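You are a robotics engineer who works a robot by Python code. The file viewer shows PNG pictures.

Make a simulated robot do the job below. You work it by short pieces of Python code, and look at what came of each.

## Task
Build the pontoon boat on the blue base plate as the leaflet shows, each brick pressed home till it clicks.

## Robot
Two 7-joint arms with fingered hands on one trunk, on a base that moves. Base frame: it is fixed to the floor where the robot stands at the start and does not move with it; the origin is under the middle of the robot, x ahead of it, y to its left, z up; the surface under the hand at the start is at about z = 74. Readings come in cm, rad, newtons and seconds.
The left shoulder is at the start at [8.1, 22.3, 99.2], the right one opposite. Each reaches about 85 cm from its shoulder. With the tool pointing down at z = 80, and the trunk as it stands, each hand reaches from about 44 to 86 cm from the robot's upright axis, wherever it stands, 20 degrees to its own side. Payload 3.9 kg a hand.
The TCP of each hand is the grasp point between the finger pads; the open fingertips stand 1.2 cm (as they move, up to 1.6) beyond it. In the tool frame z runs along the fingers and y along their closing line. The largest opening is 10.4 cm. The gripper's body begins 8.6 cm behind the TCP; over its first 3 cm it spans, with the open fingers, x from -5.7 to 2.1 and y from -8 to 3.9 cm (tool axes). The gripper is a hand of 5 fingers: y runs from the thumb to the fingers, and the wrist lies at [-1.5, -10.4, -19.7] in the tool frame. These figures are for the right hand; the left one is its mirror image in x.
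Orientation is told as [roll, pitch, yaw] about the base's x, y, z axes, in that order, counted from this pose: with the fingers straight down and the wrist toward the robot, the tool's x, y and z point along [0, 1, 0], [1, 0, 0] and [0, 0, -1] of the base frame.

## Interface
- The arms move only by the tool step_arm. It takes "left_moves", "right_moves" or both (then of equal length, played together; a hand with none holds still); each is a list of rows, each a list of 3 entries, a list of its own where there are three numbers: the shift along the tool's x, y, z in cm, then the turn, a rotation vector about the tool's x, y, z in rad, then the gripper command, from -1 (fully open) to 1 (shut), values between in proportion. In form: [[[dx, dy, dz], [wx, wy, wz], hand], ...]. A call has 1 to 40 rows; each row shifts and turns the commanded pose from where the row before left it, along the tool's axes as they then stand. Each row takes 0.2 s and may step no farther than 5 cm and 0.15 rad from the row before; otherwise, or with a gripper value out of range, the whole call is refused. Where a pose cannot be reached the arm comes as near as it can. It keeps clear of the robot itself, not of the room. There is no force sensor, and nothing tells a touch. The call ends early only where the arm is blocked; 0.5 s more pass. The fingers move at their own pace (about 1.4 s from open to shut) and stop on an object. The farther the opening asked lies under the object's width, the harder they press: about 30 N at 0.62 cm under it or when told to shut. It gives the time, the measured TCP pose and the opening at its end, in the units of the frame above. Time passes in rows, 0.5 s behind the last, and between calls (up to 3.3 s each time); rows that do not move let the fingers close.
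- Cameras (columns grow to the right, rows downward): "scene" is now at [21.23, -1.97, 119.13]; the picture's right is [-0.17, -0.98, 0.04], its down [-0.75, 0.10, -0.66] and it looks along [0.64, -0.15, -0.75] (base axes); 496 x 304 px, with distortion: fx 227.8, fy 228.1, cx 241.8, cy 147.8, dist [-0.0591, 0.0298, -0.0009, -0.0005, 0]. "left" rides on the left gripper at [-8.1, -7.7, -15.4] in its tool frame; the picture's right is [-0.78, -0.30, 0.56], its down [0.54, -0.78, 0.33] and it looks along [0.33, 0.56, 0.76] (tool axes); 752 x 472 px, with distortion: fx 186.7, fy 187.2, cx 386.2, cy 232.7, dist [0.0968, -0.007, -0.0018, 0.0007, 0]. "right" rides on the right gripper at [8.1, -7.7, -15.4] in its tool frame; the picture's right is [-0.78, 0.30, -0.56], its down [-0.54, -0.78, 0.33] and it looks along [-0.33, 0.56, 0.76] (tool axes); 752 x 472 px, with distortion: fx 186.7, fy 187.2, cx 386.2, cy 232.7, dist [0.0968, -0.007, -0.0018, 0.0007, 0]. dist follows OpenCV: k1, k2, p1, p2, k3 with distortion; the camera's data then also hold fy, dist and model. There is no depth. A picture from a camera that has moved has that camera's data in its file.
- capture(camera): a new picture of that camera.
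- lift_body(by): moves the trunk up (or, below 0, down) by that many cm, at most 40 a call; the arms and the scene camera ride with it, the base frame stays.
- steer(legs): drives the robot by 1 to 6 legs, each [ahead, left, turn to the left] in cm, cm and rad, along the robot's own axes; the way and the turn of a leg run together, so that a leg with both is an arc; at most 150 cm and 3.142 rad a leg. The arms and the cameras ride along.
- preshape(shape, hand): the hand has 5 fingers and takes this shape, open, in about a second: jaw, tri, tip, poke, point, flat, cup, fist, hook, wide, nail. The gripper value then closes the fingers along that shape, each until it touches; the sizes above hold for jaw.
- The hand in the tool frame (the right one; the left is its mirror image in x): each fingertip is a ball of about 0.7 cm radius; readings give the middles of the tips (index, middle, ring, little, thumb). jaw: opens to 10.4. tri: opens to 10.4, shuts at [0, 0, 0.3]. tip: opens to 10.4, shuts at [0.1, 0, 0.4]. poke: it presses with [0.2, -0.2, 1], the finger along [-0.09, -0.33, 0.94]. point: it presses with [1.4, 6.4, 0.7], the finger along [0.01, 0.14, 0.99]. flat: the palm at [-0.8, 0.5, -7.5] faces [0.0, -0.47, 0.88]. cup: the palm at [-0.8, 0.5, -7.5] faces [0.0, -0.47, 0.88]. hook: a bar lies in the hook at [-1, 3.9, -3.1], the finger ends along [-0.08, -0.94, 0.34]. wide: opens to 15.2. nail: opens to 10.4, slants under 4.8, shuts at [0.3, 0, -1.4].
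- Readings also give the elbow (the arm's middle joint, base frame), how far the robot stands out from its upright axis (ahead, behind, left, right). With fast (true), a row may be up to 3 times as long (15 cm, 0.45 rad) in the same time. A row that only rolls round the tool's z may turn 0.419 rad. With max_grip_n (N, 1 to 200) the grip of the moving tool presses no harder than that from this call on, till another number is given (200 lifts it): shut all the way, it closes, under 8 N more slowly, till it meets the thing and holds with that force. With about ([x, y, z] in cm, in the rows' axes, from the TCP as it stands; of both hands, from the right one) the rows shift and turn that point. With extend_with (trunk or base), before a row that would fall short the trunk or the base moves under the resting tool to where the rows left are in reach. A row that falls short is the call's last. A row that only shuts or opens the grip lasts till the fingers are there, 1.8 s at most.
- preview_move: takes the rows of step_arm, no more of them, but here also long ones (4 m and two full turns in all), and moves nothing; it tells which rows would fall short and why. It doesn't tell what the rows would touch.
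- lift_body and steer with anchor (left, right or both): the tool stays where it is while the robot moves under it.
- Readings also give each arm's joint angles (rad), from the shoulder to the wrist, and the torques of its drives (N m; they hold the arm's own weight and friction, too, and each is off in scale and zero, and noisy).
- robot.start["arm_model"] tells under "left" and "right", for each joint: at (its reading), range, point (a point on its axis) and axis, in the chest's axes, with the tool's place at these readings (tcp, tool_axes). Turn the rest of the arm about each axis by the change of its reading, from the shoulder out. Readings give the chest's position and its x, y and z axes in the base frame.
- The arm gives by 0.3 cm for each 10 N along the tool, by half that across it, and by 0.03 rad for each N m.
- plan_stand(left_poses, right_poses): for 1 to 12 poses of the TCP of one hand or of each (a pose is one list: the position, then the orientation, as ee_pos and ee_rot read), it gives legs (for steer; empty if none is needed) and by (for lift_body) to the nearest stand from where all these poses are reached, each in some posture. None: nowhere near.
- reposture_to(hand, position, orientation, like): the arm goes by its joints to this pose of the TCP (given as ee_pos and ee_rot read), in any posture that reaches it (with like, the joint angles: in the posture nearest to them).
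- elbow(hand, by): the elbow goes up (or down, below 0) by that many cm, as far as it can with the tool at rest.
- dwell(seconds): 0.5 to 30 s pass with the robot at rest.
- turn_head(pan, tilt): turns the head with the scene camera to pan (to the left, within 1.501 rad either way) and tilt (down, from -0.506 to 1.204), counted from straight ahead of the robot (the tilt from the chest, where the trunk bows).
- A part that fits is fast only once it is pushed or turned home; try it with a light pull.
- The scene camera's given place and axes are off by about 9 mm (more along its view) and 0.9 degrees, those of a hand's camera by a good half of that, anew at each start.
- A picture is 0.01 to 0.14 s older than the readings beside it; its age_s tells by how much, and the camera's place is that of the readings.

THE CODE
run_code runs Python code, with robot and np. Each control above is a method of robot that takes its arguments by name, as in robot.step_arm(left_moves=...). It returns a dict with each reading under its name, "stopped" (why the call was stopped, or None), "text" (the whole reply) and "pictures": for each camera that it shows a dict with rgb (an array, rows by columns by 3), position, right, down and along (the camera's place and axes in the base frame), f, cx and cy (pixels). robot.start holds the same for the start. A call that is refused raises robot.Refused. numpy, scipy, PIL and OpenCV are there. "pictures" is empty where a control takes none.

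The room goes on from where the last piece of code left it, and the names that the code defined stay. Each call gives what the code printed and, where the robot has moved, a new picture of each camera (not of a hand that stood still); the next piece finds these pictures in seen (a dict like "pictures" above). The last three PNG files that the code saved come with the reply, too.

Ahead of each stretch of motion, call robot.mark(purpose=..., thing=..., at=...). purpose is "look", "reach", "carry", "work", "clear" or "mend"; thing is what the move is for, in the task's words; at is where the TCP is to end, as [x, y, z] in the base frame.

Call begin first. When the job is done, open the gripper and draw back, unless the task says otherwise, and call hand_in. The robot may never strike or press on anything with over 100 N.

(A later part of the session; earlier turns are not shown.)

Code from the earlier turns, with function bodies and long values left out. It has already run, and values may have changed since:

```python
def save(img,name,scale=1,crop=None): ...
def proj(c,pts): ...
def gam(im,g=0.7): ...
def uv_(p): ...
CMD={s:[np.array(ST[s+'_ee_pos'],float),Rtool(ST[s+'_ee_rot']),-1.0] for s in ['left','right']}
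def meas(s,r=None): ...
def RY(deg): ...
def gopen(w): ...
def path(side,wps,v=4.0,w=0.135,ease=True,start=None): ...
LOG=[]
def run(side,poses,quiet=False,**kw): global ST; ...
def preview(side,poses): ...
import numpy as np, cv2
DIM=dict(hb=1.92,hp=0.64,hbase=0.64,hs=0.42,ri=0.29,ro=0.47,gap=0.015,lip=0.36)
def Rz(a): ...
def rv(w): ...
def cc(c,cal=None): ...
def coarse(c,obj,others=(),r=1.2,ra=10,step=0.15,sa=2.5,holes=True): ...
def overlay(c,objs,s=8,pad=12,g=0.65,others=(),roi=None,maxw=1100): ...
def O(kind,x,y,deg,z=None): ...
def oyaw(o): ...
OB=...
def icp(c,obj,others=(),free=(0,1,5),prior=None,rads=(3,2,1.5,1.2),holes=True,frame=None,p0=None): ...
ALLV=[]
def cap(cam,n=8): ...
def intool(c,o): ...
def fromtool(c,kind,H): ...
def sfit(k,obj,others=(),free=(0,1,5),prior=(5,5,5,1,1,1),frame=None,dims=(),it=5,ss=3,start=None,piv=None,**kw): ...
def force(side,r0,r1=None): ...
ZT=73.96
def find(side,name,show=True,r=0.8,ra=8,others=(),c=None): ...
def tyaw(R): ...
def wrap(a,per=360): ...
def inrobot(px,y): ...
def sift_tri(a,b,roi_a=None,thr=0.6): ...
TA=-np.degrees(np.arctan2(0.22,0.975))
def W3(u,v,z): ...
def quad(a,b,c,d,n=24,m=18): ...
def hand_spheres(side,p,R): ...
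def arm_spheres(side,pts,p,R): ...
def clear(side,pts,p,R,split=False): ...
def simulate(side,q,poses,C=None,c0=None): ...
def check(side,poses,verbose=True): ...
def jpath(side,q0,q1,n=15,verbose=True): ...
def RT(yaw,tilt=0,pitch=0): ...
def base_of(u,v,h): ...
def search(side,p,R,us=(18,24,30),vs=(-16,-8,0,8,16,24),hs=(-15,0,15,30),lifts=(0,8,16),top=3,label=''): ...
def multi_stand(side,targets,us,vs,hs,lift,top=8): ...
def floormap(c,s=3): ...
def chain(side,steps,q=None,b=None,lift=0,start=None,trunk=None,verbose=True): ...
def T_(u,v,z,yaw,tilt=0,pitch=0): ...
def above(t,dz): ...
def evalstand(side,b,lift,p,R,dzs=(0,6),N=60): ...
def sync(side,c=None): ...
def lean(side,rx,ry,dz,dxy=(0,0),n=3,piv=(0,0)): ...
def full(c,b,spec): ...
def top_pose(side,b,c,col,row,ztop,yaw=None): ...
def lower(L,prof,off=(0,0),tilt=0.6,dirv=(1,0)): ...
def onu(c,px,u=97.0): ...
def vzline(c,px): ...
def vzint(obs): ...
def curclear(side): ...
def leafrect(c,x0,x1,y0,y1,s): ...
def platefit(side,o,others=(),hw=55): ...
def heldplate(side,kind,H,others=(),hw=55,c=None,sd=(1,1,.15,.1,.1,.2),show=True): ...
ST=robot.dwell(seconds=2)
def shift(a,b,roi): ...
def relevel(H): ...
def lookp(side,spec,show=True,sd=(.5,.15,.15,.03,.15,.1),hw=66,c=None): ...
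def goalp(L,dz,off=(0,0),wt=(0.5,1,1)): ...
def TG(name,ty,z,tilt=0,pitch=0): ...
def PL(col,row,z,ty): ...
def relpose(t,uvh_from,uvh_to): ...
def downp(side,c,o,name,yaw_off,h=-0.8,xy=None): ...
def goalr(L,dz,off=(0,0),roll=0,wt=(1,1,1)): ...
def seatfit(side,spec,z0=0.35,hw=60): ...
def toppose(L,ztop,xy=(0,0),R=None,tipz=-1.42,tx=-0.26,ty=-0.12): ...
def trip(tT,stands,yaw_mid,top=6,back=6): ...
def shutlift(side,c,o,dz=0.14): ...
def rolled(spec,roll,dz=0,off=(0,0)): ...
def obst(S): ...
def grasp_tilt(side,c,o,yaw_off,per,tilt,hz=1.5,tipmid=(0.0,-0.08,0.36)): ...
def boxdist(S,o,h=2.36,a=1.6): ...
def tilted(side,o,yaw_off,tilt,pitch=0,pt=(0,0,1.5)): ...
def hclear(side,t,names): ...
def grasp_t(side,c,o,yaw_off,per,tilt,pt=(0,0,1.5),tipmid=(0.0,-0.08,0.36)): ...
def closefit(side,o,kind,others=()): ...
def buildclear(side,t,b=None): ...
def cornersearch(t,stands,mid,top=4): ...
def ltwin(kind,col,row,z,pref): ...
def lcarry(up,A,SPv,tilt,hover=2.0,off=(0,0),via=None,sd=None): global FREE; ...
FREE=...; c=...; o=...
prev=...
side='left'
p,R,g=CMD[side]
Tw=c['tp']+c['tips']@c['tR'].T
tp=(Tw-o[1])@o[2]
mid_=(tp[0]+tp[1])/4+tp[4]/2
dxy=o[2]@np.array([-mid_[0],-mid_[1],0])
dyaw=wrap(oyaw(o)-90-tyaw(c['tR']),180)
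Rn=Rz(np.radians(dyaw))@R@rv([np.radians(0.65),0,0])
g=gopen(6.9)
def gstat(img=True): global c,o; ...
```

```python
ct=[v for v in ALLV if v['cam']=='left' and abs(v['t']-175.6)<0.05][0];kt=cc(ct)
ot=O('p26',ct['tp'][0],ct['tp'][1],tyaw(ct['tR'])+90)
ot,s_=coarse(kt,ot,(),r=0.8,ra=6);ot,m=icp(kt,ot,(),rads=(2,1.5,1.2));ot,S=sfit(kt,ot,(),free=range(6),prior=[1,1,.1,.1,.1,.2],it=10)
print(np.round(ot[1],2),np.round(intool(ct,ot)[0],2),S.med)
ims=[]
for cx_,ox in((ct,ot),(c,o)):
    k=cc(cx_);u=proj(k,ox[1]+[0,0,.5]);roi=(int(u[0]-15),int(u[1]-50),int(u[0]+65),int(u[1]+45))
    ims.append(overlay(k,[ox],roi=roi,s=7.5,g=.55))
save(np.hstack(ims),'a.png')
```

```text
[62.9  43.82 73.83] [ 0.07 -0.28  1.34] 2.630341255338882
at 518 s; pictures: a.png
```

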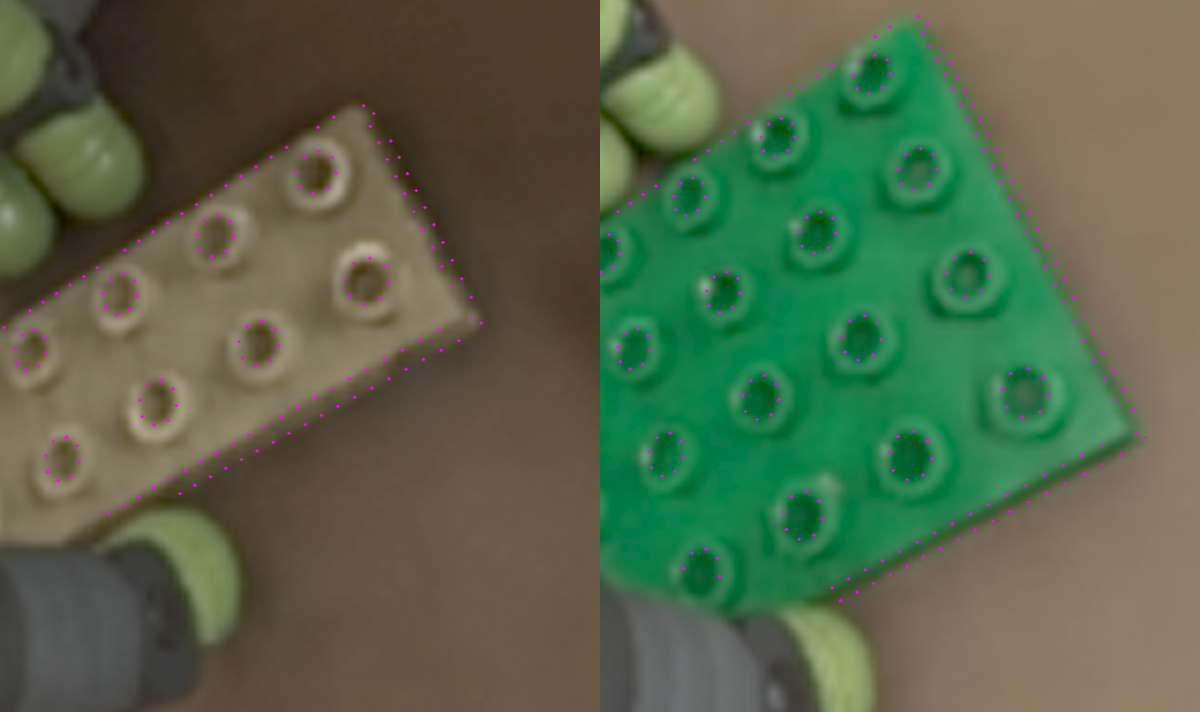

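```python
side='left'
p,R,g=CMD[side]
Rn=R@rv([np.radians(0.25),0,0])
robot.mark(purpose='reach',thing='green 4x6 plate',at=[float(v) for v in p-[0,0,0.25]])
run(side,[(p-[0,0,0.25],Rn,g)],max_grip_n=10)
gstat()
```

```text
left t 518.6 pos [ 56.67 -48.25  75.2 ] rpy [ -0.11  -0.4  -32.09] err [0.08 0.01 0.47] [-0.003 -0.     0.002] w 6.76 q [0.963, 0.353, -1.248, 1.127, 0.56, -0.862, 0.77] el [34.39, -15.29, 100.81]
in hand [ 0.07 -0.17  1.37] tilt [ 0.2 -0.2] [ 56.47 -48.21  73.87] yaw 57.7 med 2.3 tips in plate [[-0.97, -4.22, 0.94], [-0.12, 4.17, 1.08]]
F [-1.3  1.2 -3.6] [-0.07  0.1   0.03  0.12 -0.02  0.04  0.03] tips [[-0.92, 4.05, 0.47], [0.83, 4.22, 0.26], [-0.04, -4.34, 0.26]] dist 8.47 tipz ee [0.8  1.01 0.95] cam [0.85 1.06 0.99] in plate [[-0.97, -4.22, 0.94], [0.78, -4.38, 1.14], [-0.12, 4.17, 1.08]]
at 519 s; pictures: scene, held.png
```

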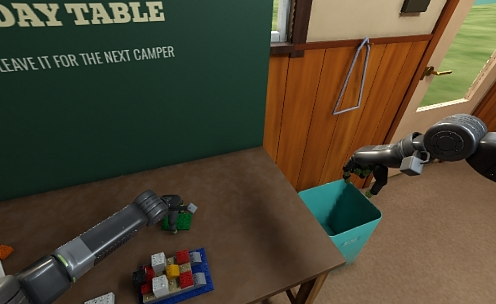

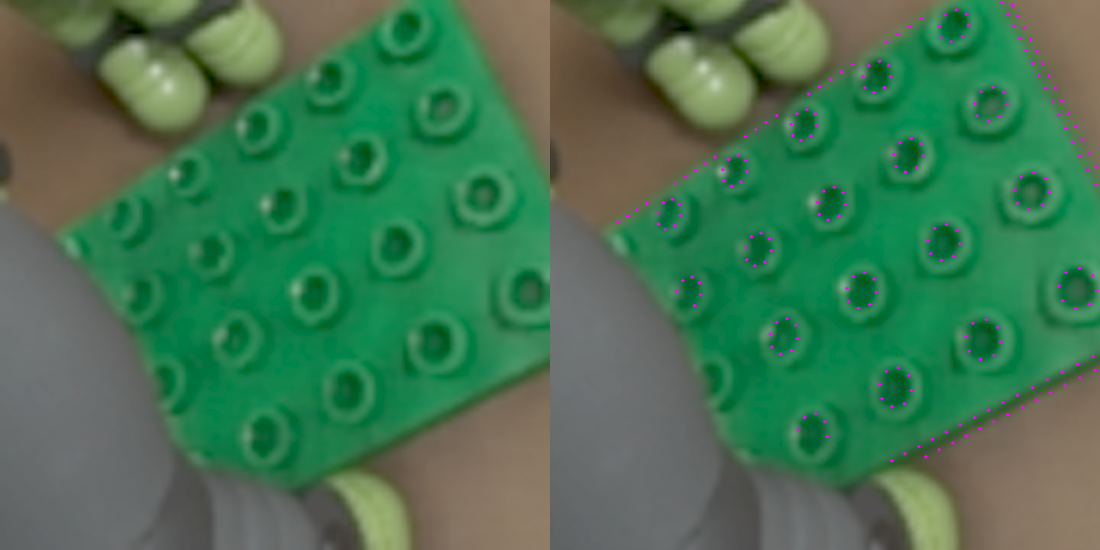

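```python
side='left'
p,R,g=CMD[side]
robot.mark(purpose='reach',thing='green 4x6 plate',at=[float(v) for v in p])
run(side,[(p,R,1)],max_grip_n=4)
gstat()
```

```text
left t 519.4 pos [ 56.67 -48.26  75.25] rpy [ -0.06  -0.29 -32.14] err [0.08 0.   0.52] [-0.001  0.001  0.001] w 6.2 q [0.965, 0.353, -1.246, 1.127, 0.564, -0.866, 0.768] el [34.09, -15.06, 100.68]
in hand [ 0.07 -0.18  1.41] tilt [0.3 0.2] [ 56.49 -48.34  73.83] yaw 57.6 med 2.3 tips in plate [[-0.9, -3.84, 0.99], [-0.06, 3.81, 1.06]]
F [-0.6  0.4 -5.4] [ 0.2  -0.01 -0.41  0.02 -0.02 -0.   -0.  ] tips [[-0.86, 3.66, 0.46], [0.87, 3.68, 0.39], [0.03, -3.98, 0.31]] dist 7.65 tipz ee [0.85 0.92 0.96] cam [0.85 0.91 0.95] in plate [[-0.9, -3.84, 0.99], [0.83, -3.85, 1.06], [-0.06, 3.81, 1.06]]
at 519 s; pictures: scene, left, held.png
```

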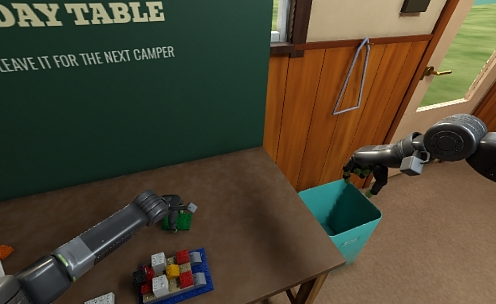

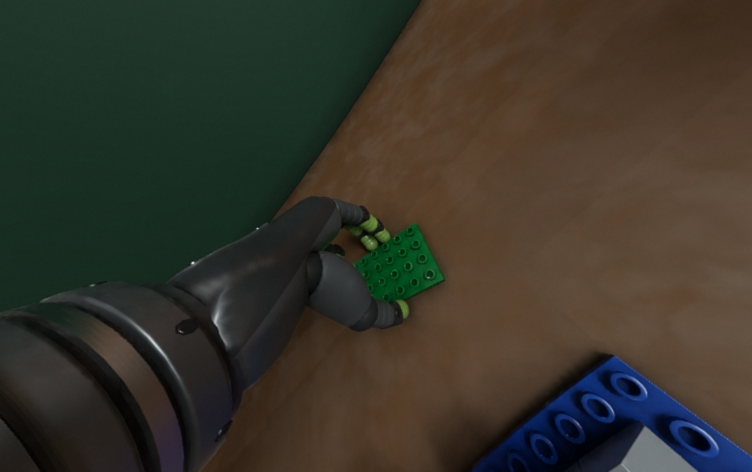

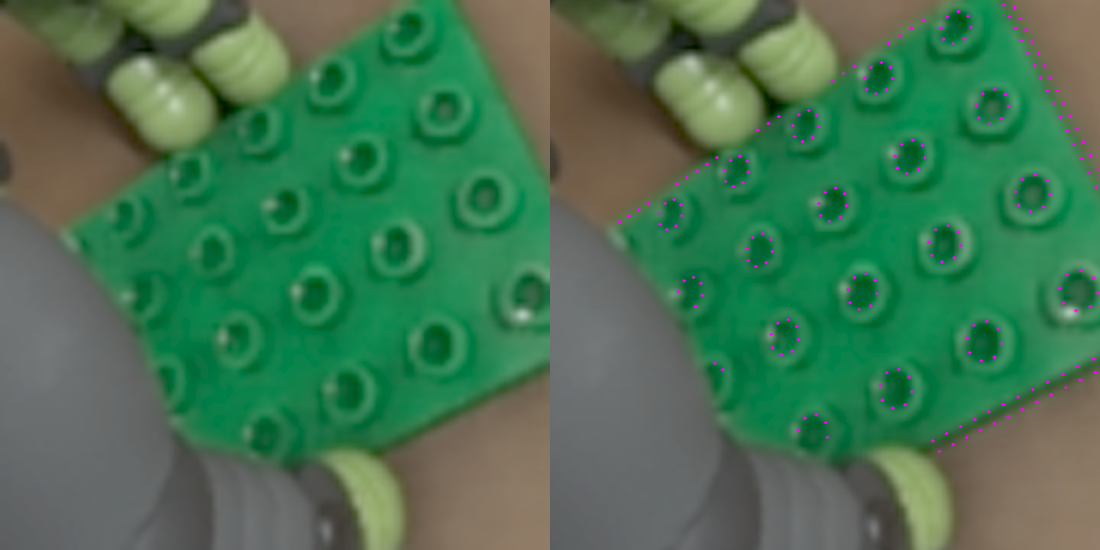

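```python
side='left'
p,R,g=CMD[side];H0=intool(c,o)
robot.mark(purpose='carry',thing='green 4x6 plate',at=[float(v) for v in p+[0,0,1.8]])
run(side,[(p+[0,0,dz],R,1) for dz in(0.2,0.4,0.7,1.2,1.8)],max_grip_n=4)
c,o2,Hn=heldplate(side,'p46',H0,sd=(1,1,.6,.1,.1,.2));T=c['tips'];print(T[[0,1,4]].tolist(),'dist %.2f'%((T[0,1]+T[1,1])/2-T[4,1]))
```

```text
left t 520.9 pos [ 56.45 -48.29  76.59] rpy [ -0.06  -0.06 -31.97] err [-0.14 -0.03  0.06] [0.001 0.004 0.004] w 3.98 q [0.977, 0.37, -1.237, 1.175, 0.571, -0.908, 0.771] el [34.51, -15.05, 101.68]
in hand [-0.04 -0.63  1.05] normal(tool) [-9.7 13.7] long axis [ 0.984 -0.016 -0.178] [ 56.04 -47.99  75.49] med 3.5 tips in plate [[-0.79, -3.0, 1.52], [0.16, 2.36, 0.15]]
[[-0.9, 2.66, 0.43], [0.85, 2.8, 0.44], [-0.05, -2.88, 0.32]] dist 5.61
at 521 s; pictures: scene, left, held.png
```

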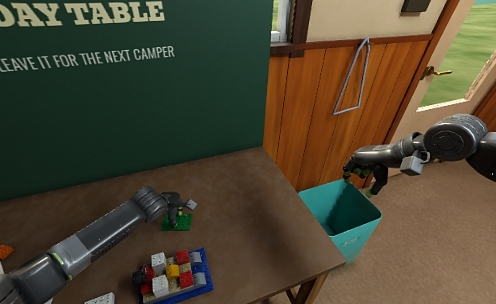

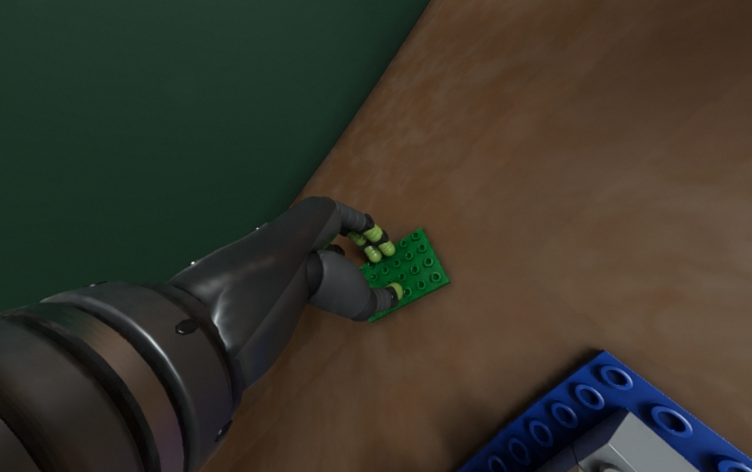

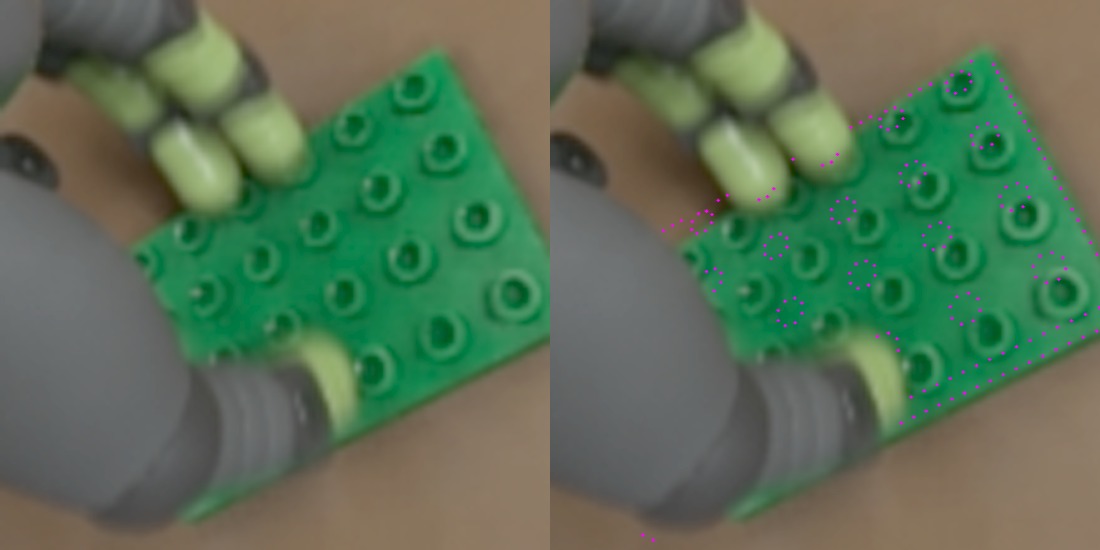

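```python
r=robot.capture(camera='left');print({k:r[k] for k in r if 'left_' in k or k=='time_s'})
c,o=find('left','gr')
print(np.round(uv_(o[1]),2),oyaw(o)-TA)
# tips over the plate top while pressing the tan plates
for s_,p_,R_,r in LOG:
    if 200<r['time_s']<292 and r[s_+'_grip_width']<1.0:
        T=np.array(r[s_+'_fingertips']);p,R=meas(s_,r);Tw=p+T@R.T
        print(r['time_s'],r[s_+'_shape'],'cmdz %.2f z %.2f'%(p_[2],p[2]),'tips over plate top',np.round(Tw[[0,4],2]-ZT-DIM['hbase']-2.56,2))
print(DIM)
```

```text
{}
gr [ 56.37 -48.13  73.95] 58.0 med 3.6 rms 0.46
[ 65.55 -34.53] 70.76449989459181
207.4 nail cmdz 77.65 z 77.77 tips over plate top [1.98 2.06]
209.1 nail cmdz 75.05 z 76.88 tips over plate top [1.32 1.42]
209.8 nail cmdz 74.35 z 76.71 tips over plate top [1.15 1.24]
245.0 nail cmdz 78.03 z 78.40 tips over plate top [2.55 2.61]
246.3 nail cmdz 76.38 z 77.17 tips over plate top [1.36 1.52]
247.7 nail cmdz 74.43 z 76.60 tips over plate top [0.99 1.16]
279.8 nail cmdz 78.12 z 78.45 tips over plate top [2.58 2.58]
281.2 nail cmdz 76.52 z 77.15 tips over plate top [1.37 1.66]
282.3 nail cmdz 74.52 z 76.76 tips over plate top [1.19 1.29]
283.1 nail cmdz 73.92 z 76.51 tips over plate top [0.98 1.17]
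{'hb': 1.92, 'hp': 0.64, 'hbase': 0.64, 'hs': 0.44, 'ri': 0.28, 'ro': 0.46, 'gap': 0.015, 'lip': 0.64}
at 522 s; pictures: find.png
```

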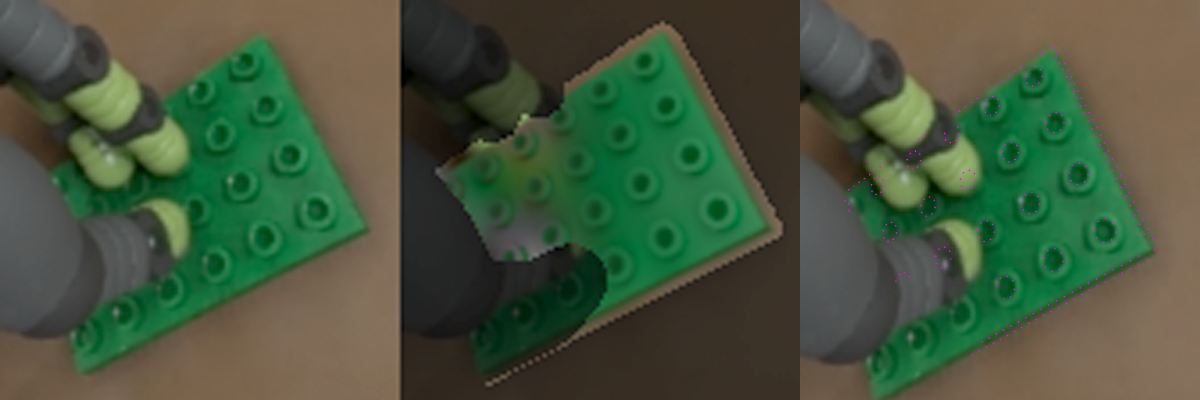

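```python
bs=OB['base'];print('base corners',[np.round(uv_(bs[1]+bs[2]@np.array([x,y,0])),1).tolist() for x in(-9.6,9.6) for y in(-6.4,6.4)])
zt=75.7
def drag_steps(ve,ye=-90):
    return [('drag',[T_(65.5,-34.5,zt,-19)]),('drag',[T_(60,-46,zt,-50),T_(51,ve,zt,-78),T_(38,ve,zt,ye)]),('regrip',[T_(36,ve,zt+1.2,ye),T_(34,ve,74.7,ye)]),
            ('lift',[T_(34,ve,79,ye),T_(38,-43,86,-92),T_(44.5,-28,85,-92)]),('place',[T_(44.5,-28,81.8,-92)]),('press',[T_(47.1,-28,83.2,-92)])]
chain('left',drag_steps(-50))
for u in (-10,-5,0):
  for v in (-34,-42):
    for h in (-10,-22):
        st=drag_steps(-50)
        w,q=chain('left',st[:1]+[('base',(u,v,h))]+st[:1]+st[1:],verbose=False);print(u,v,h,np.round(w,2),np.round(q,2))
```

```text
base corners [[40.9, -21.5], [53.7, -21.9], [40.3, -40.6], [53.1, -41.0]]
drag 1 arm 11.1 hand 25.2 err 0.000 margin 0.77/0.77 [ 0.97  0.36 -1.24  1.17  0.56 -0.91  0.78] elz 101
drag 13 arm 11.7 hand 26.5 err 0.000 margin 0.60/0.68 [ 0.94  0.28 -1.51  1.6   0.98 -0.82 -0.07] elz 100
regrip 3 arm 13.5 hand 37.1 err 0.000 margin 0.68/0.68 [ 0.88  0.28 -1.54  1.69  0.84 -0.84  0.05] elz 98
lift 10 arm 12.0 hand 15.7 err 0.000 margin 0.55/0.60 [ 1.05  0.92 -1.35  1.92  1.53 -0.91 -0.58] elz 108
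place 1 arm 11.0 hand 15.0 err 0.000 margin 0.65/0.65 [ 1.    0.9  -1.37  1.86  1.51 -0.85 -0.63] elz 107
press 1 arm 10.1 hand 14.3 err 0.000 margin 0.72/0.72 [ 1.04  0.87 -1.35  1.79  1.58 -0.9  -0.69] elz 108
-10 -34 -10 [11.15 14.35  0.5   0.  ] [ 1.19  0.57 -1.33  1.07  1.85 -1.08 -1.14]
-10 -34 -22 [11.15 14.35  0.12  0.04] [ 1.17  0.92 -1.41  1.34  1.93 -0.93 -1.05]
-10 -42 -10 [11.15 14.35  0.3   0.  ] [ 1.19  0.72 -1.35  1.09  1.95 -1.13 -1.28]
-10 -42 -22 [11.15 14.35  0.    0.49] [ 0.85  1.01 -0.95  1.34  1.81 -1.14 -1.17]
-5 -34 -10 [11.15 14.35  0.12  0.  ] [ 1.21  0.7  -1.46  1.36  1.85 -0.95 -0.99]
-5 -34 -22 [11.15 14.35  0.    0.7 ] [ 0.92  0.99 -1.12  1.58  1.7  -0.98 -0.87]
-5 -42 -10 [11.15 14.35  0.    0.51] [ 0.95  0.81 -1.04  1.38  1.71 -1.18 -1.11]
-5 -42 -22 [11.15 14.35  0.    0.57] [ 0.89  1.17 -1.15  1.58  1.89 -0.96 -1.09]
0 -34 -10 [11.15 14.35  0.    0.48] [ 0.99  0.77 -1.2   1.6   1.6  -1.03 -0.82]
0 -34 -22 [10.62 14.35  0.    0.52] [ 0.98  1.1  -1.29  1.79  1.67 -0.83 -0.74]
0 -42 -10 [11.15 14.35  0.    0.57] [ 1.    0.96 -1.23  1.61  1.77 -1.01 -1.01]
0 -42 -22 [11.15 14.35  0.    0.4 ] [ 0.95  1.29 -1.31  1.79  1.88 -0.82 -1.01]
at 522 s; pictures: none, as the robot has not moved
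```

```python
side='left'
p,R,g=CMD[side]
o=OB['gr'];dyaw=wrap(oyaw(o)-90-tyaw(c['tR']),180);Rn=RY(tyaw(R)+dyaw)
tgt=o[1]+o[2]@np.array([0.8,1.27,0]);d=tgt-c['tp'];d[2]=0
g=gopen(4.4);pz=lambda z:np.r_[(p+d)[:2],z]
print(d,dyaw)
robot.mark(purpose='mend',thing='green 4x6 plate',at=[float(v) for v in pz(75.85)])
run(side,[(p+d*.5+[0,0,.15],Rn,g),(pz(p[2]+.15),Rn,g),(pz(p[2]+.1),Rn,g),(pz(76.2),Rn,g),(pz(75.8),Rn,g),(pz(75.55),Rn,g)],max_grip_n=20)
gstat()
```

```text
[-0.86750391  1.52202069  0.        ] 0.031759773367653565
left t 523.7 pos [ 55.73 -46.82  75.84] rpy [ -0.11  -0.34 -32.09] err [ 0.   -0.08  0.29] [-0.005 -0.004  0.001] w 4.28 q [0.941, 0.415, -1.232, 1.237, 0.543, -0.906, 0.794] el [34.32, -13.42, 100.99]
in hand [-0.81  1.25  1.99] tilt [0.4 0.3] [ 56.41 -48.23  73.78] yaw 57.9 med 2.6 tips in plate [[-0.08, -1.58, 1.62], [0.8, 4.24, 1.69]]
F [-1.5  1.8 -1.4] [-0.43  0.55  0.2   0.56 -0.06  0.3   0.01] tips [[-0.89, 2.85, 0.39], [0.85, 2.8, 0.44], [-0.01, -2.97, 0.24]] dist 5.79 tipz ee [1.51 1.46 1.62] cam [1.43 1.38 1.54] in plate [[-0.08, -1.58, 1.62], [1.66, -1.53, 1.57], [0.8, 4.24, 1.69]]
at 524 s; pictures: scene, left, held.png
```

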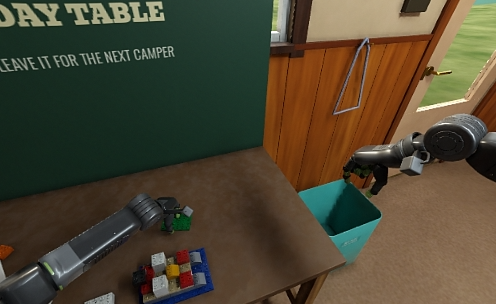

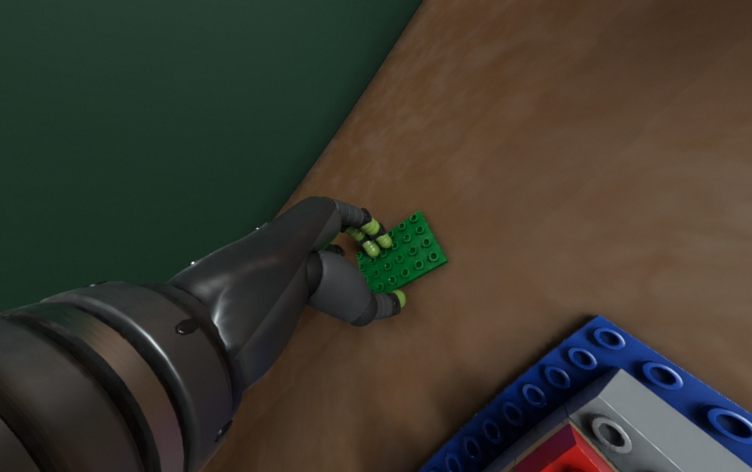

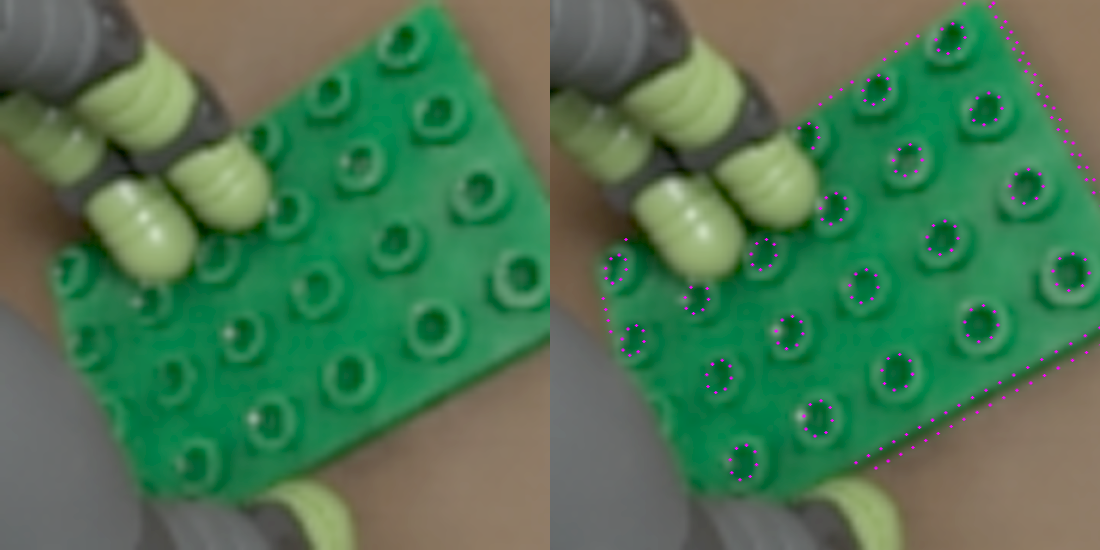

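```python
side='left'
p,R,g=CMD[side];Hd=intool(c,o);off=p-c['tp'];off[2]=0
def dragT(u,v,yaw,z=75.42):
    R_=RY(yaw+TA);q=W3(u,v,0)-R_@np.array([Hd[0][0],Hd[0][1],0])+off;q[2]=z;return (q,R_,g)
y0=tyaw(R)-TA;u0,v0=uv_(o[1]);print(y0,u0,v0)
wps=[dragT(61.5,-44.5,-44),dragT(52,-50,-72),dragT(43,-50.2,-88),dragT(39,-50.2,-90)]
st=(np.r_[p[:2],75.42],R,g)
ps=[st]+path(side,wps,v=1.9,w=0.1,start=st)
bs=OB['base'];cl=[]
for q,R_,_ in ps:
    cor=q+(np.array([[x,y,0] for x in(-4.8,0,4.8) for y in(-3.2,3.2)]+[[0.8,-5.2,0]])+Hd[0]*[1,1,0])@R_.T
    e=np.abs((cor-bs[1])@bs[2])[:,:2]-[9.6,6.4];cl.append(np.linalg.norm(np.maximum(e,0),axis=1).min())
print('min gap to base plate',round(min(cl),1))
robot.mark(purpose='carry',thing='green 4x6 plate',at=[float(v) for v in ps[-1][0]])
if preview(side,ps) and min(cl)>2:
    check(side,ps);run(side,ps,max_grip_n=20)
    c=cap(side);o=fromtool(c,'p46',Hd);gstat();print(np.round(uv_(o[1]),2),oyaw(o)-TA)
```

```text
-19.43197793675626 65.60647898058714 -34.61191024717099
min gap to base plate 2.6
20 rows: every row is in reach
clear arm 10.5 hand 23.9 | end arm 13.3 hand 35.0 | ikerr 0.000 margin 0.63 q end [ 0.96  0.3  -1.51  1.57  1.05 -0.8  -0.15] elbow z 100
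left t 528.1 pos [ 28.29 -56.52  75.81] rpy [   0.06   -0.57 -102.44] err [ 0.26 -0.12  0.39] [-0.01   0.001  0.005] w 4.35 q [0.962, 0.314, -1.517, 1.578, 1.044, -0.782, -0.138] el [34.13, -16.31, 100.21]
in hand [-0.68  1.42  2.03] tilt [-0.1 -0.1] [ 27.17 -57.8   73.84] yaw -11.2 med 3.8 tips in plate [[-0.24, -1.41, 1.65], [0.77, 4.39, 1.76]]
F [-5.5 -0.2 -8.2] [-1.31  0.32  1.55  0.09 -0.05 -0.04 -0.13] tips [[-0.89, 2.85, 0.39], [0.86, 2.97, 0.44], [-0.01, -2.97, 0.24]] dist 5.88 tipz ee [1.49 1.44 1.58] cam [1.54 1.5  1.64] in plate [[-0.24, -1.41, 1.65], [1.51, -1.57, 1.61], [0.77, 4.39, 1.76]]
[ 39.2  -50.38] 1.5601298953616158
at 528 s; pictures: scene, left, held.png
```

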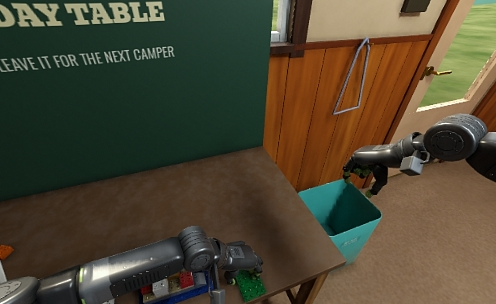

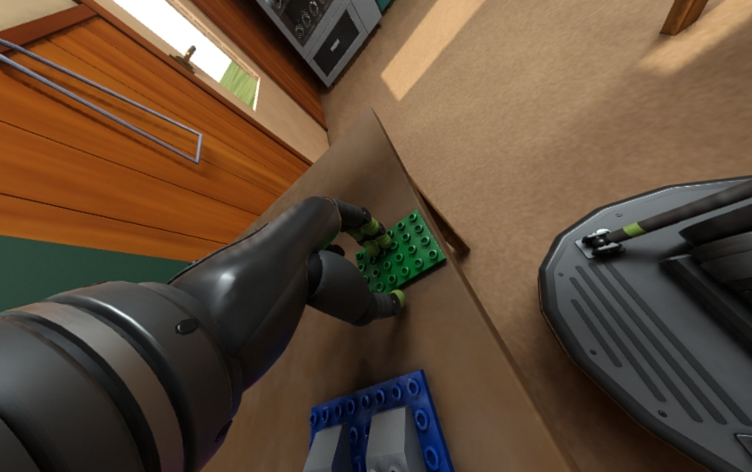

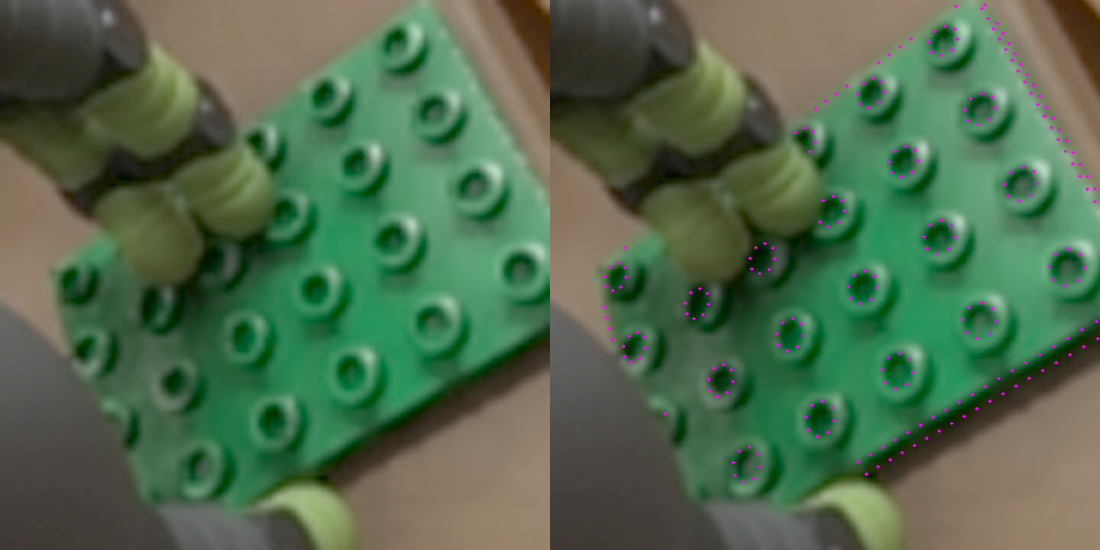

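```python
k=cc(c)
# top-down rectification at table height
us=np.arange(46,28,-0.025);vs=np.arange(-34,-66,-0.025)
U,V=np.meshgrid(us,vs,indexing='ij');P=np.stack([(0.975*U+0.22*V),(-0.22*U+0.975*V),np.zeros_like(U)],-1)/(0.975**2+0.22**2);P[...,2]=ZT
px=proj(k,P.reshape(-1,3)).reshape(U.shape+(2,)).astype(np.float32)-0.5
top=cv2.remap(c['rgb'],px[...,0],px[...,1],cv2.INTER_CUBIC);im=gam(top,.7).copy()
for uu in range(29,46):
    y=int((46-uu)/0.025);cv2.line(im,(0,y),(25,y),(255,255,0),1);cv2.putText(im,str(uu),(28,y+5),0,.5,(255,255,0),1)
save(im,'a.png')
for vv in(-38,-42,-45,-56,-60):
    j=int((-34-vv)/0.025);pr=top[:,j-20:j+20].mean((1,2));i0=int((46-36)/0.025)
    print(vv,[(round(us[i],1),int(pr[i])) for i in range(i0,i0+170,8)])
cs=cap('scene');save(gam(cv2.resize(cs['rgb'][220:304,190:350],None,fx=6,fy=6,interpolation=cv2.INTER_CUBIC),.7),'b.png')
cr=cap('right');save(gam(cv2.resize(cr['rgb'][60:340,40:340],None,fx=3,fy=3,interpolation=cv2.INTER_CUBIC),.7),'c.png')
```

```text
-38 [(np.float64(36.0), 80), (np.float64(35.8), 79), (np.float64(35.6), 79), (np.float64(35.4), 79), (np.float64(35.2), 79), (np.float64(35.0), 79), (np.float64(34.8), 79), (np.float64(34.6), 79), (np.float64(34.4), 84), (np.float64(34.2), 64), (np.float64(34.0), 54), (np.float64(33.8), 54), (np.float64(33.6), 55), (np.float64(33.4), 56), (np.float64(33.2), 51), (np.float64(33.0), 46), (np.float64(32.8), 40), (np.float64(32.6), 35), (np.float64(32.4), 33), (np.float64(32.2), 31), (np.float64(32.0), 29), (np.float64(31.8), 26)]
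-42 [(np.float64(36.0), 82), (np.float64(35.8), 82), (np.float64(35.6), 82), (np.float64(35.4), 83), (np.float64(35.2), 83), (np.float64(35.0), 82), (np.float64(34.8), 82), (np.float64(34.6), 82), (np.float64(34.4), 83), (np.float64(34.2), 76), (np.float64(34.0), 52), (np.float64(33.8), 61), (np.float64(33.6), 100), (np.float64(33.4), 98), (np.float64(33.2), 102), (np.float64(33.0), 102), (np.float64(32.8), 104), (np.float64(32.6), 104), (np.float64(32.4), 101), (np.float64(32.2), 101), (np.float64(32.0), 100), (np.float64(31.8), 99)]
-45 [(np.float64(36.0), 81), (np.float64(35.8), 81), (np.float64(35.6), 82), (np.float64(35.4), 82), (np.float64(35.2), 82), (np.float64(35.0), 82), (np.float64(34.8), 83), (np.float64(34.6), 84), (np.float64(34.4), 85), (np.float64(34.2), 88), (np.float64(34.0), 55), (np.float64(33.8), 51), (np.float64(33.6), 99), (np.float64(33.4), 98), (np.float64(33.2), 102), (np.float64(33.0), 108), (np.float64(32.8), 109), (np.float64(32.6), 110), (np.float64(32.4), 113), (np.float64(32.2), 115), (np.float64(32.0), 112), (np.float64(31.8), 111)]
-56 [(np.float64(36.0), 75), (np.float64(35.8), 76), (np.float64(35.6), 76), (np.float64(35.4), 77), (np.float64(35.2), 77), (np.float64(35.0), 77), (np.float64(34.8), 78), (np.float64(34.6), 78), (np.float64(34.4), 78), (np.float64(34.2), 80), (np.float64(34.0), 82), (np.float64(33.8), 56), (np.float64(33.6), 63), (np.float64(33.4), 33), (np.float64(33.2), 82), (np.float64(33.0), 116), (np.float64(32.8), 126), (np.float64(32.6), 123), (np.float64(32.4), 122), (np.float64(32.2), 126), (np.float64(32.0), 128), (np.float64(31.8), 126)]
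-60 [(np.float64(36.0), 64), (np.float64(35.8), 64), (np.float64(35.6), 65), (np.float64(35.4), 67), (np.float64(35.2), 67), (np.float64(35.0), 68), (np.float64(34.8), 67), (np.float64(34.6), 67), (np.float64(34.4), 67), (np.float64(34.2), 68), (np.float64(34.0), 72), (np.float64(33.8), 57), (np.float64(33.6), 43), (np.float64(33.4), 97), (np.float64(33.2), 128), (np.float64(33.0), 126), (np.float64(32.8), 126), (np.float64(32.6), 124), (np.float64(32.4), 126), (np.float64(32.2), 125), (np.float64(32.0), 126), (np.float64(31.8), 125)]
at 528 s; pictures: a.png, b.png, c.png
```

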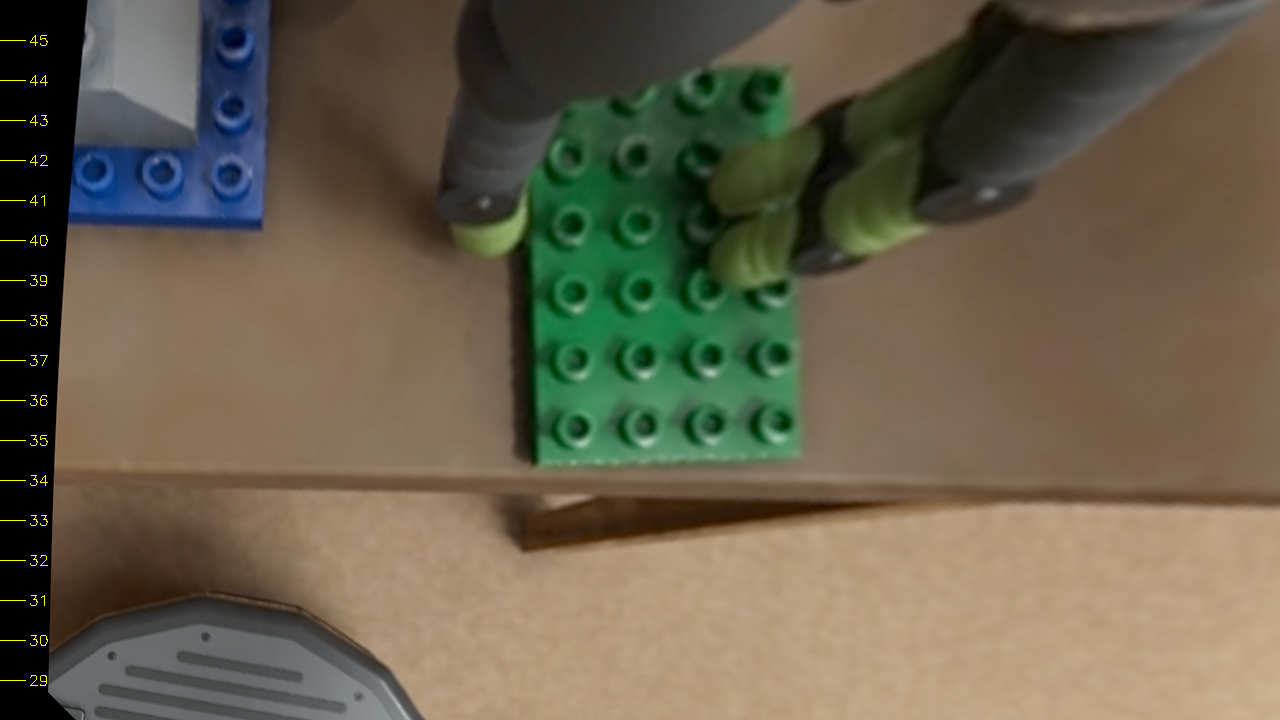

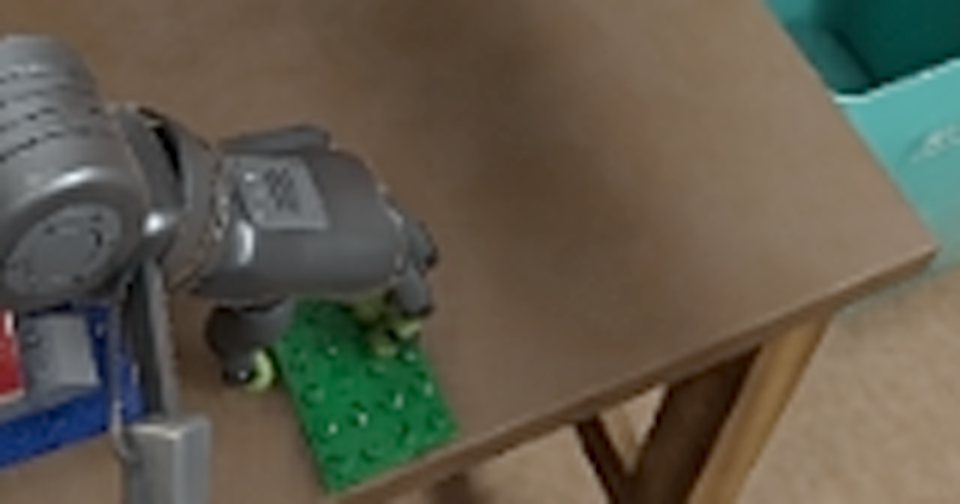

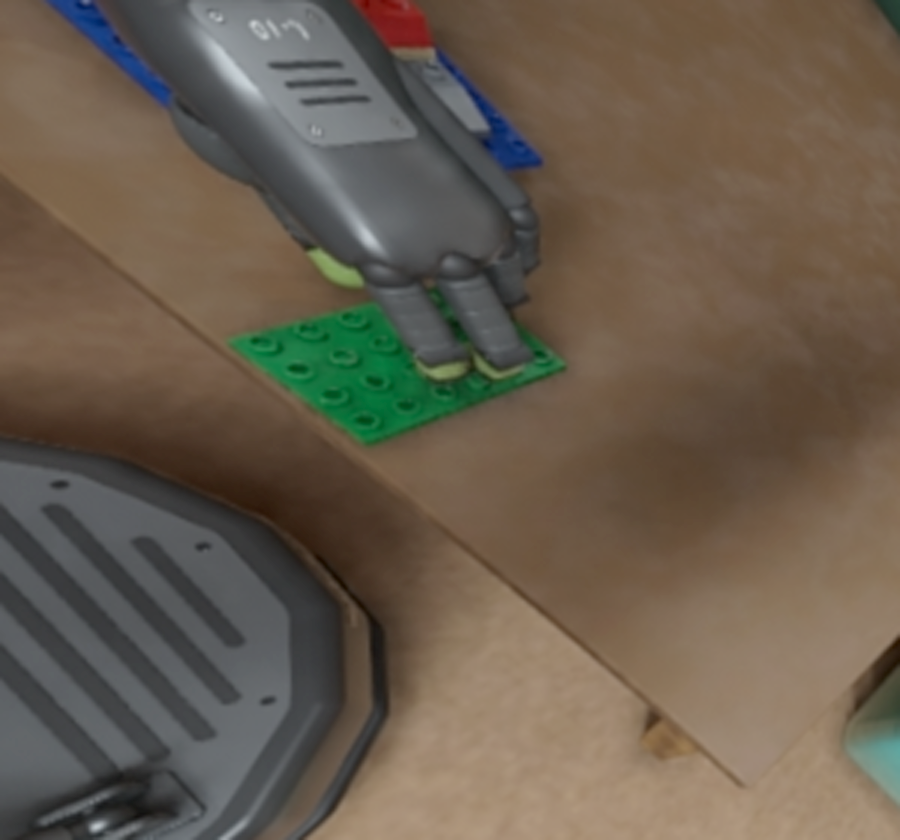

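```python
side='left'
p,R,g=CMD[side];Q=Rz(np.radians(-2.3));uo,vo=uv_(o[1])
d=W3(35.1,vo,0)-W3(uo,vo,0);ctr=o[1]+(p-c['tp']);ctr[2]=p[2]
pe=ctr+d+Q@(p-ctr);Re=Q@R
ps=path(side,[(pe,Re,g)],v=1.3,w=0.05)
robot.mark(purpose='carry',thing='green 4x6 plate',at=[float(v) for v in pe])
Hd=intool(c,o)
def edge_u(c,vs_=(-43,-45,-56,-58)):
    k=cc(c);out=[]
    for vv in vs_:
        us=np.arange(35.5,32.5,-0.02);U,V=np.meshgrid(us,vv+np.arange(-.5,.5,.05),indexing='ij');P=np.stack([(0.975*U+0.22*V),(-0.22*U+0.975*V),np.zeros_like(U)],-1)/(0.975**2+0.22**2);P[...,2]=ZT
        px=proj(k,P.reshape(-1,3)).reshape(U.shape+(2,)).astype(np.float32)-0.5
        pr=cv2.remap(c['rgb'].astype(np.float32),px[...,0],px[...,1],cv2.INTER_CUBIC).mean((1,2));dp=np.diff(pr);i=np.argmax(dp<0.6*dp.min());i+=np.argmin(dp[i:i+8]);out.append(round(float(us[i]),2))
    return out
print('edge before',edge_u(c))
if preview(side,ps):
    run(side,ps,max_grip_n=20)
    c=cap(side);o=fromtool(c,'p46',Hd);gstat();print(np.round(uv_(o[1]),2),oyaw(o)-TA,'edge',edge_u(c))
```

```text
edge before [34.12, 34.12, 33.96, 33.88]
5 rows: every row is in reach
left t 529.6 pos [ 24.09 -55.65  75.9 ] rpy [   0.     -0.69 -104.91] err [ 0.01 -0.11  0.48] [-0.012  0.003  0.002] w 4.3 q [0.925, 0.323, -1.536, 1.686, 0.951, -0.812, -0.063] el [33.02, -16.18, 99.57]
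in hand [-0.68  1.43  2.02] tilt [-0.1  0.1] [ 23.08 -56.94  73.85] yaw -15.2 med 4.0 tips in plate [[-0.22, -1.41, 1.64], [0.64, 4.41, 1.75]]
F [-5.7 -1.6 -9.1] [-1.56  0.24  1.8   0.05 -0.06 -0.13 -0.22] tips [[-0.89, 2.85, 0.39], [0.91, 3.01, 0.41], [-0.01, -2.97, 0.24]] dist 5.90 tipz ee [1.58 1.57 1.66] cam [1.53 1.52 1.63] in plate [[-0.22, -1.41, 1.64], [1.58, -1.56, 1.63], [0.64, 4.41, 1.75]]
[ 35.03 -50.44] -2.4584804726606997 edge [34.08, 34.06, 35.34, 33.8]
at 530 s; pictures: scene, left, held.png
```

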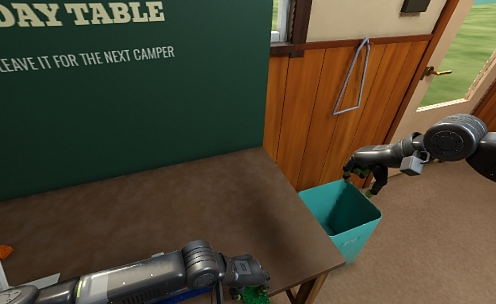

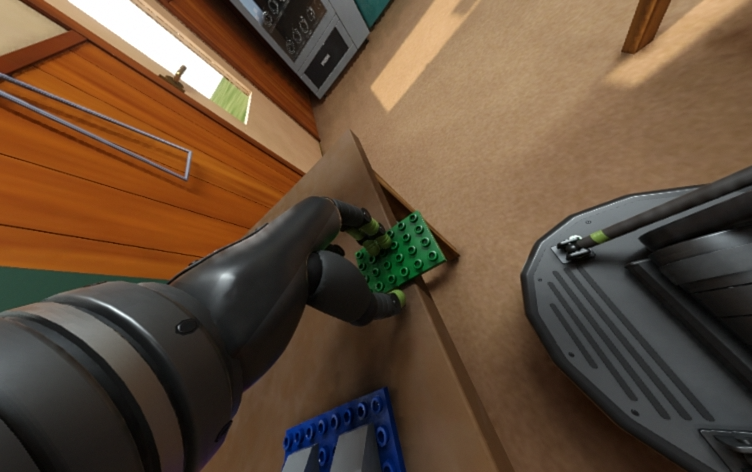

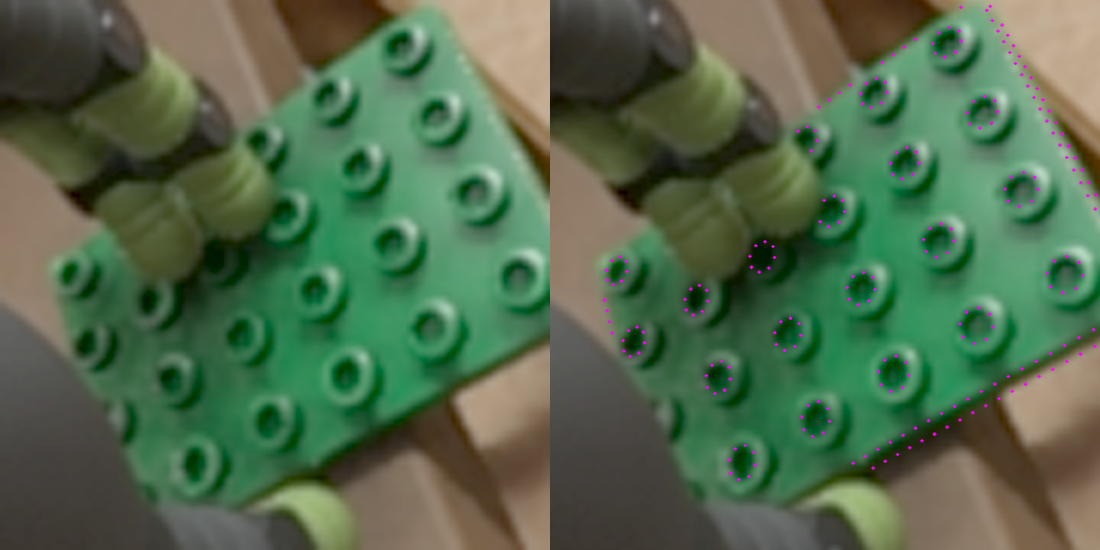

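```python
side='left'
p,R,g=CMD[side];OB['gr']=O('p46',o[1][0],o[1][1],oyaw(o))
off=p-c['tp'];off[2]=0
Rn=RT(tyaw(R)+wrap(oyaw(o)-90-tyaw(c['tR']),180),0,0.2)
tgt=o[1]+o[2]@np.array([-2.9,0,0])-Rn@np.array([0,-0.1,0])+off
pz=lambda q,z:np.r_[q[:2],z]
g2=gopen(7.6)
ps=[(pz(p,75.9),R,g),(pz(p,76.5),R,g),(pz(p,77.0),R,g),(pz(p*.8+tgt*.2,77.3),Rn,g2),(pz(p*.45+tgt*.55,77.3),Rn,g2),(pz(p*.15+tgt*.85,77.2),Rn,g2),(pz(tgt,76.9),Rn,g2),(pz(tgt,76.3),Rn,g2),(pz(tgt,75.9),Rn,g2)]
robot.mark(purpose='reach',thing='green 4x6 plate',at=[float(v) for v in pz(tgt,74.7)])
if preview(side,ps):
    run(side,ps,max_grip_n=20);FREE=LOG[-1][3]
    o=OB['gr'];gstat();print(np.round(uv_(o[1]),2),oyaw(o)-TA,'edge',edge_u(c),'tips uv',np.round([uv_(q) for q in (c['tp']+c['tips']@c['tR'].T)[[0,1,4]]],2).tolist())
```

```text
9 rows: every row is in reach
left t 531.9 pos [ 20.19 -56.29  75.93] rpy [  -0.06    0.   -105.48] err [-0.04 -0.19  0.03] [-0.003  0.002 -0.004] w 7.78 q [0.888, 0.276, -1.55, 1.744, 0.84, -0.871, 0.047] el [31.82, -17.07, 98.24]
in hand [ 2.87 -0.13  2.21] tilt [-0.7 -0.1] [ 23.03 -56.85  73.88] yaw -15.7 med 3.5 tips in plate [[-3.7, -4.61, 1.69], [-2.87, 4.42, 1.97]]
F [0. 0. 0.] [0. 0. 0. 0. 0. 0. 0.] tips [[-0.86, 4.45, 0.5], [0.76, 4.38, 0.36], [0.02, -4.58, 0.3]] dist 9.00 tipz ee [1.47 1.61 1.67] cam [1.64 1.78 1.83] in plate [[-3.7, -4.61, 1.69], [-2.08, -4.54, 1.82], [-2.87, 4.42, 1.97]]
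[ 34.96 -50.37] -3.0207530109990497 edge [34.08, 34.2, 34.38, 35.46] tips uv [[31.02, -54.76], [32.64, -54.76], [32.32, -45.78]]
at 532 s; pictures: scene, left, held.png
```

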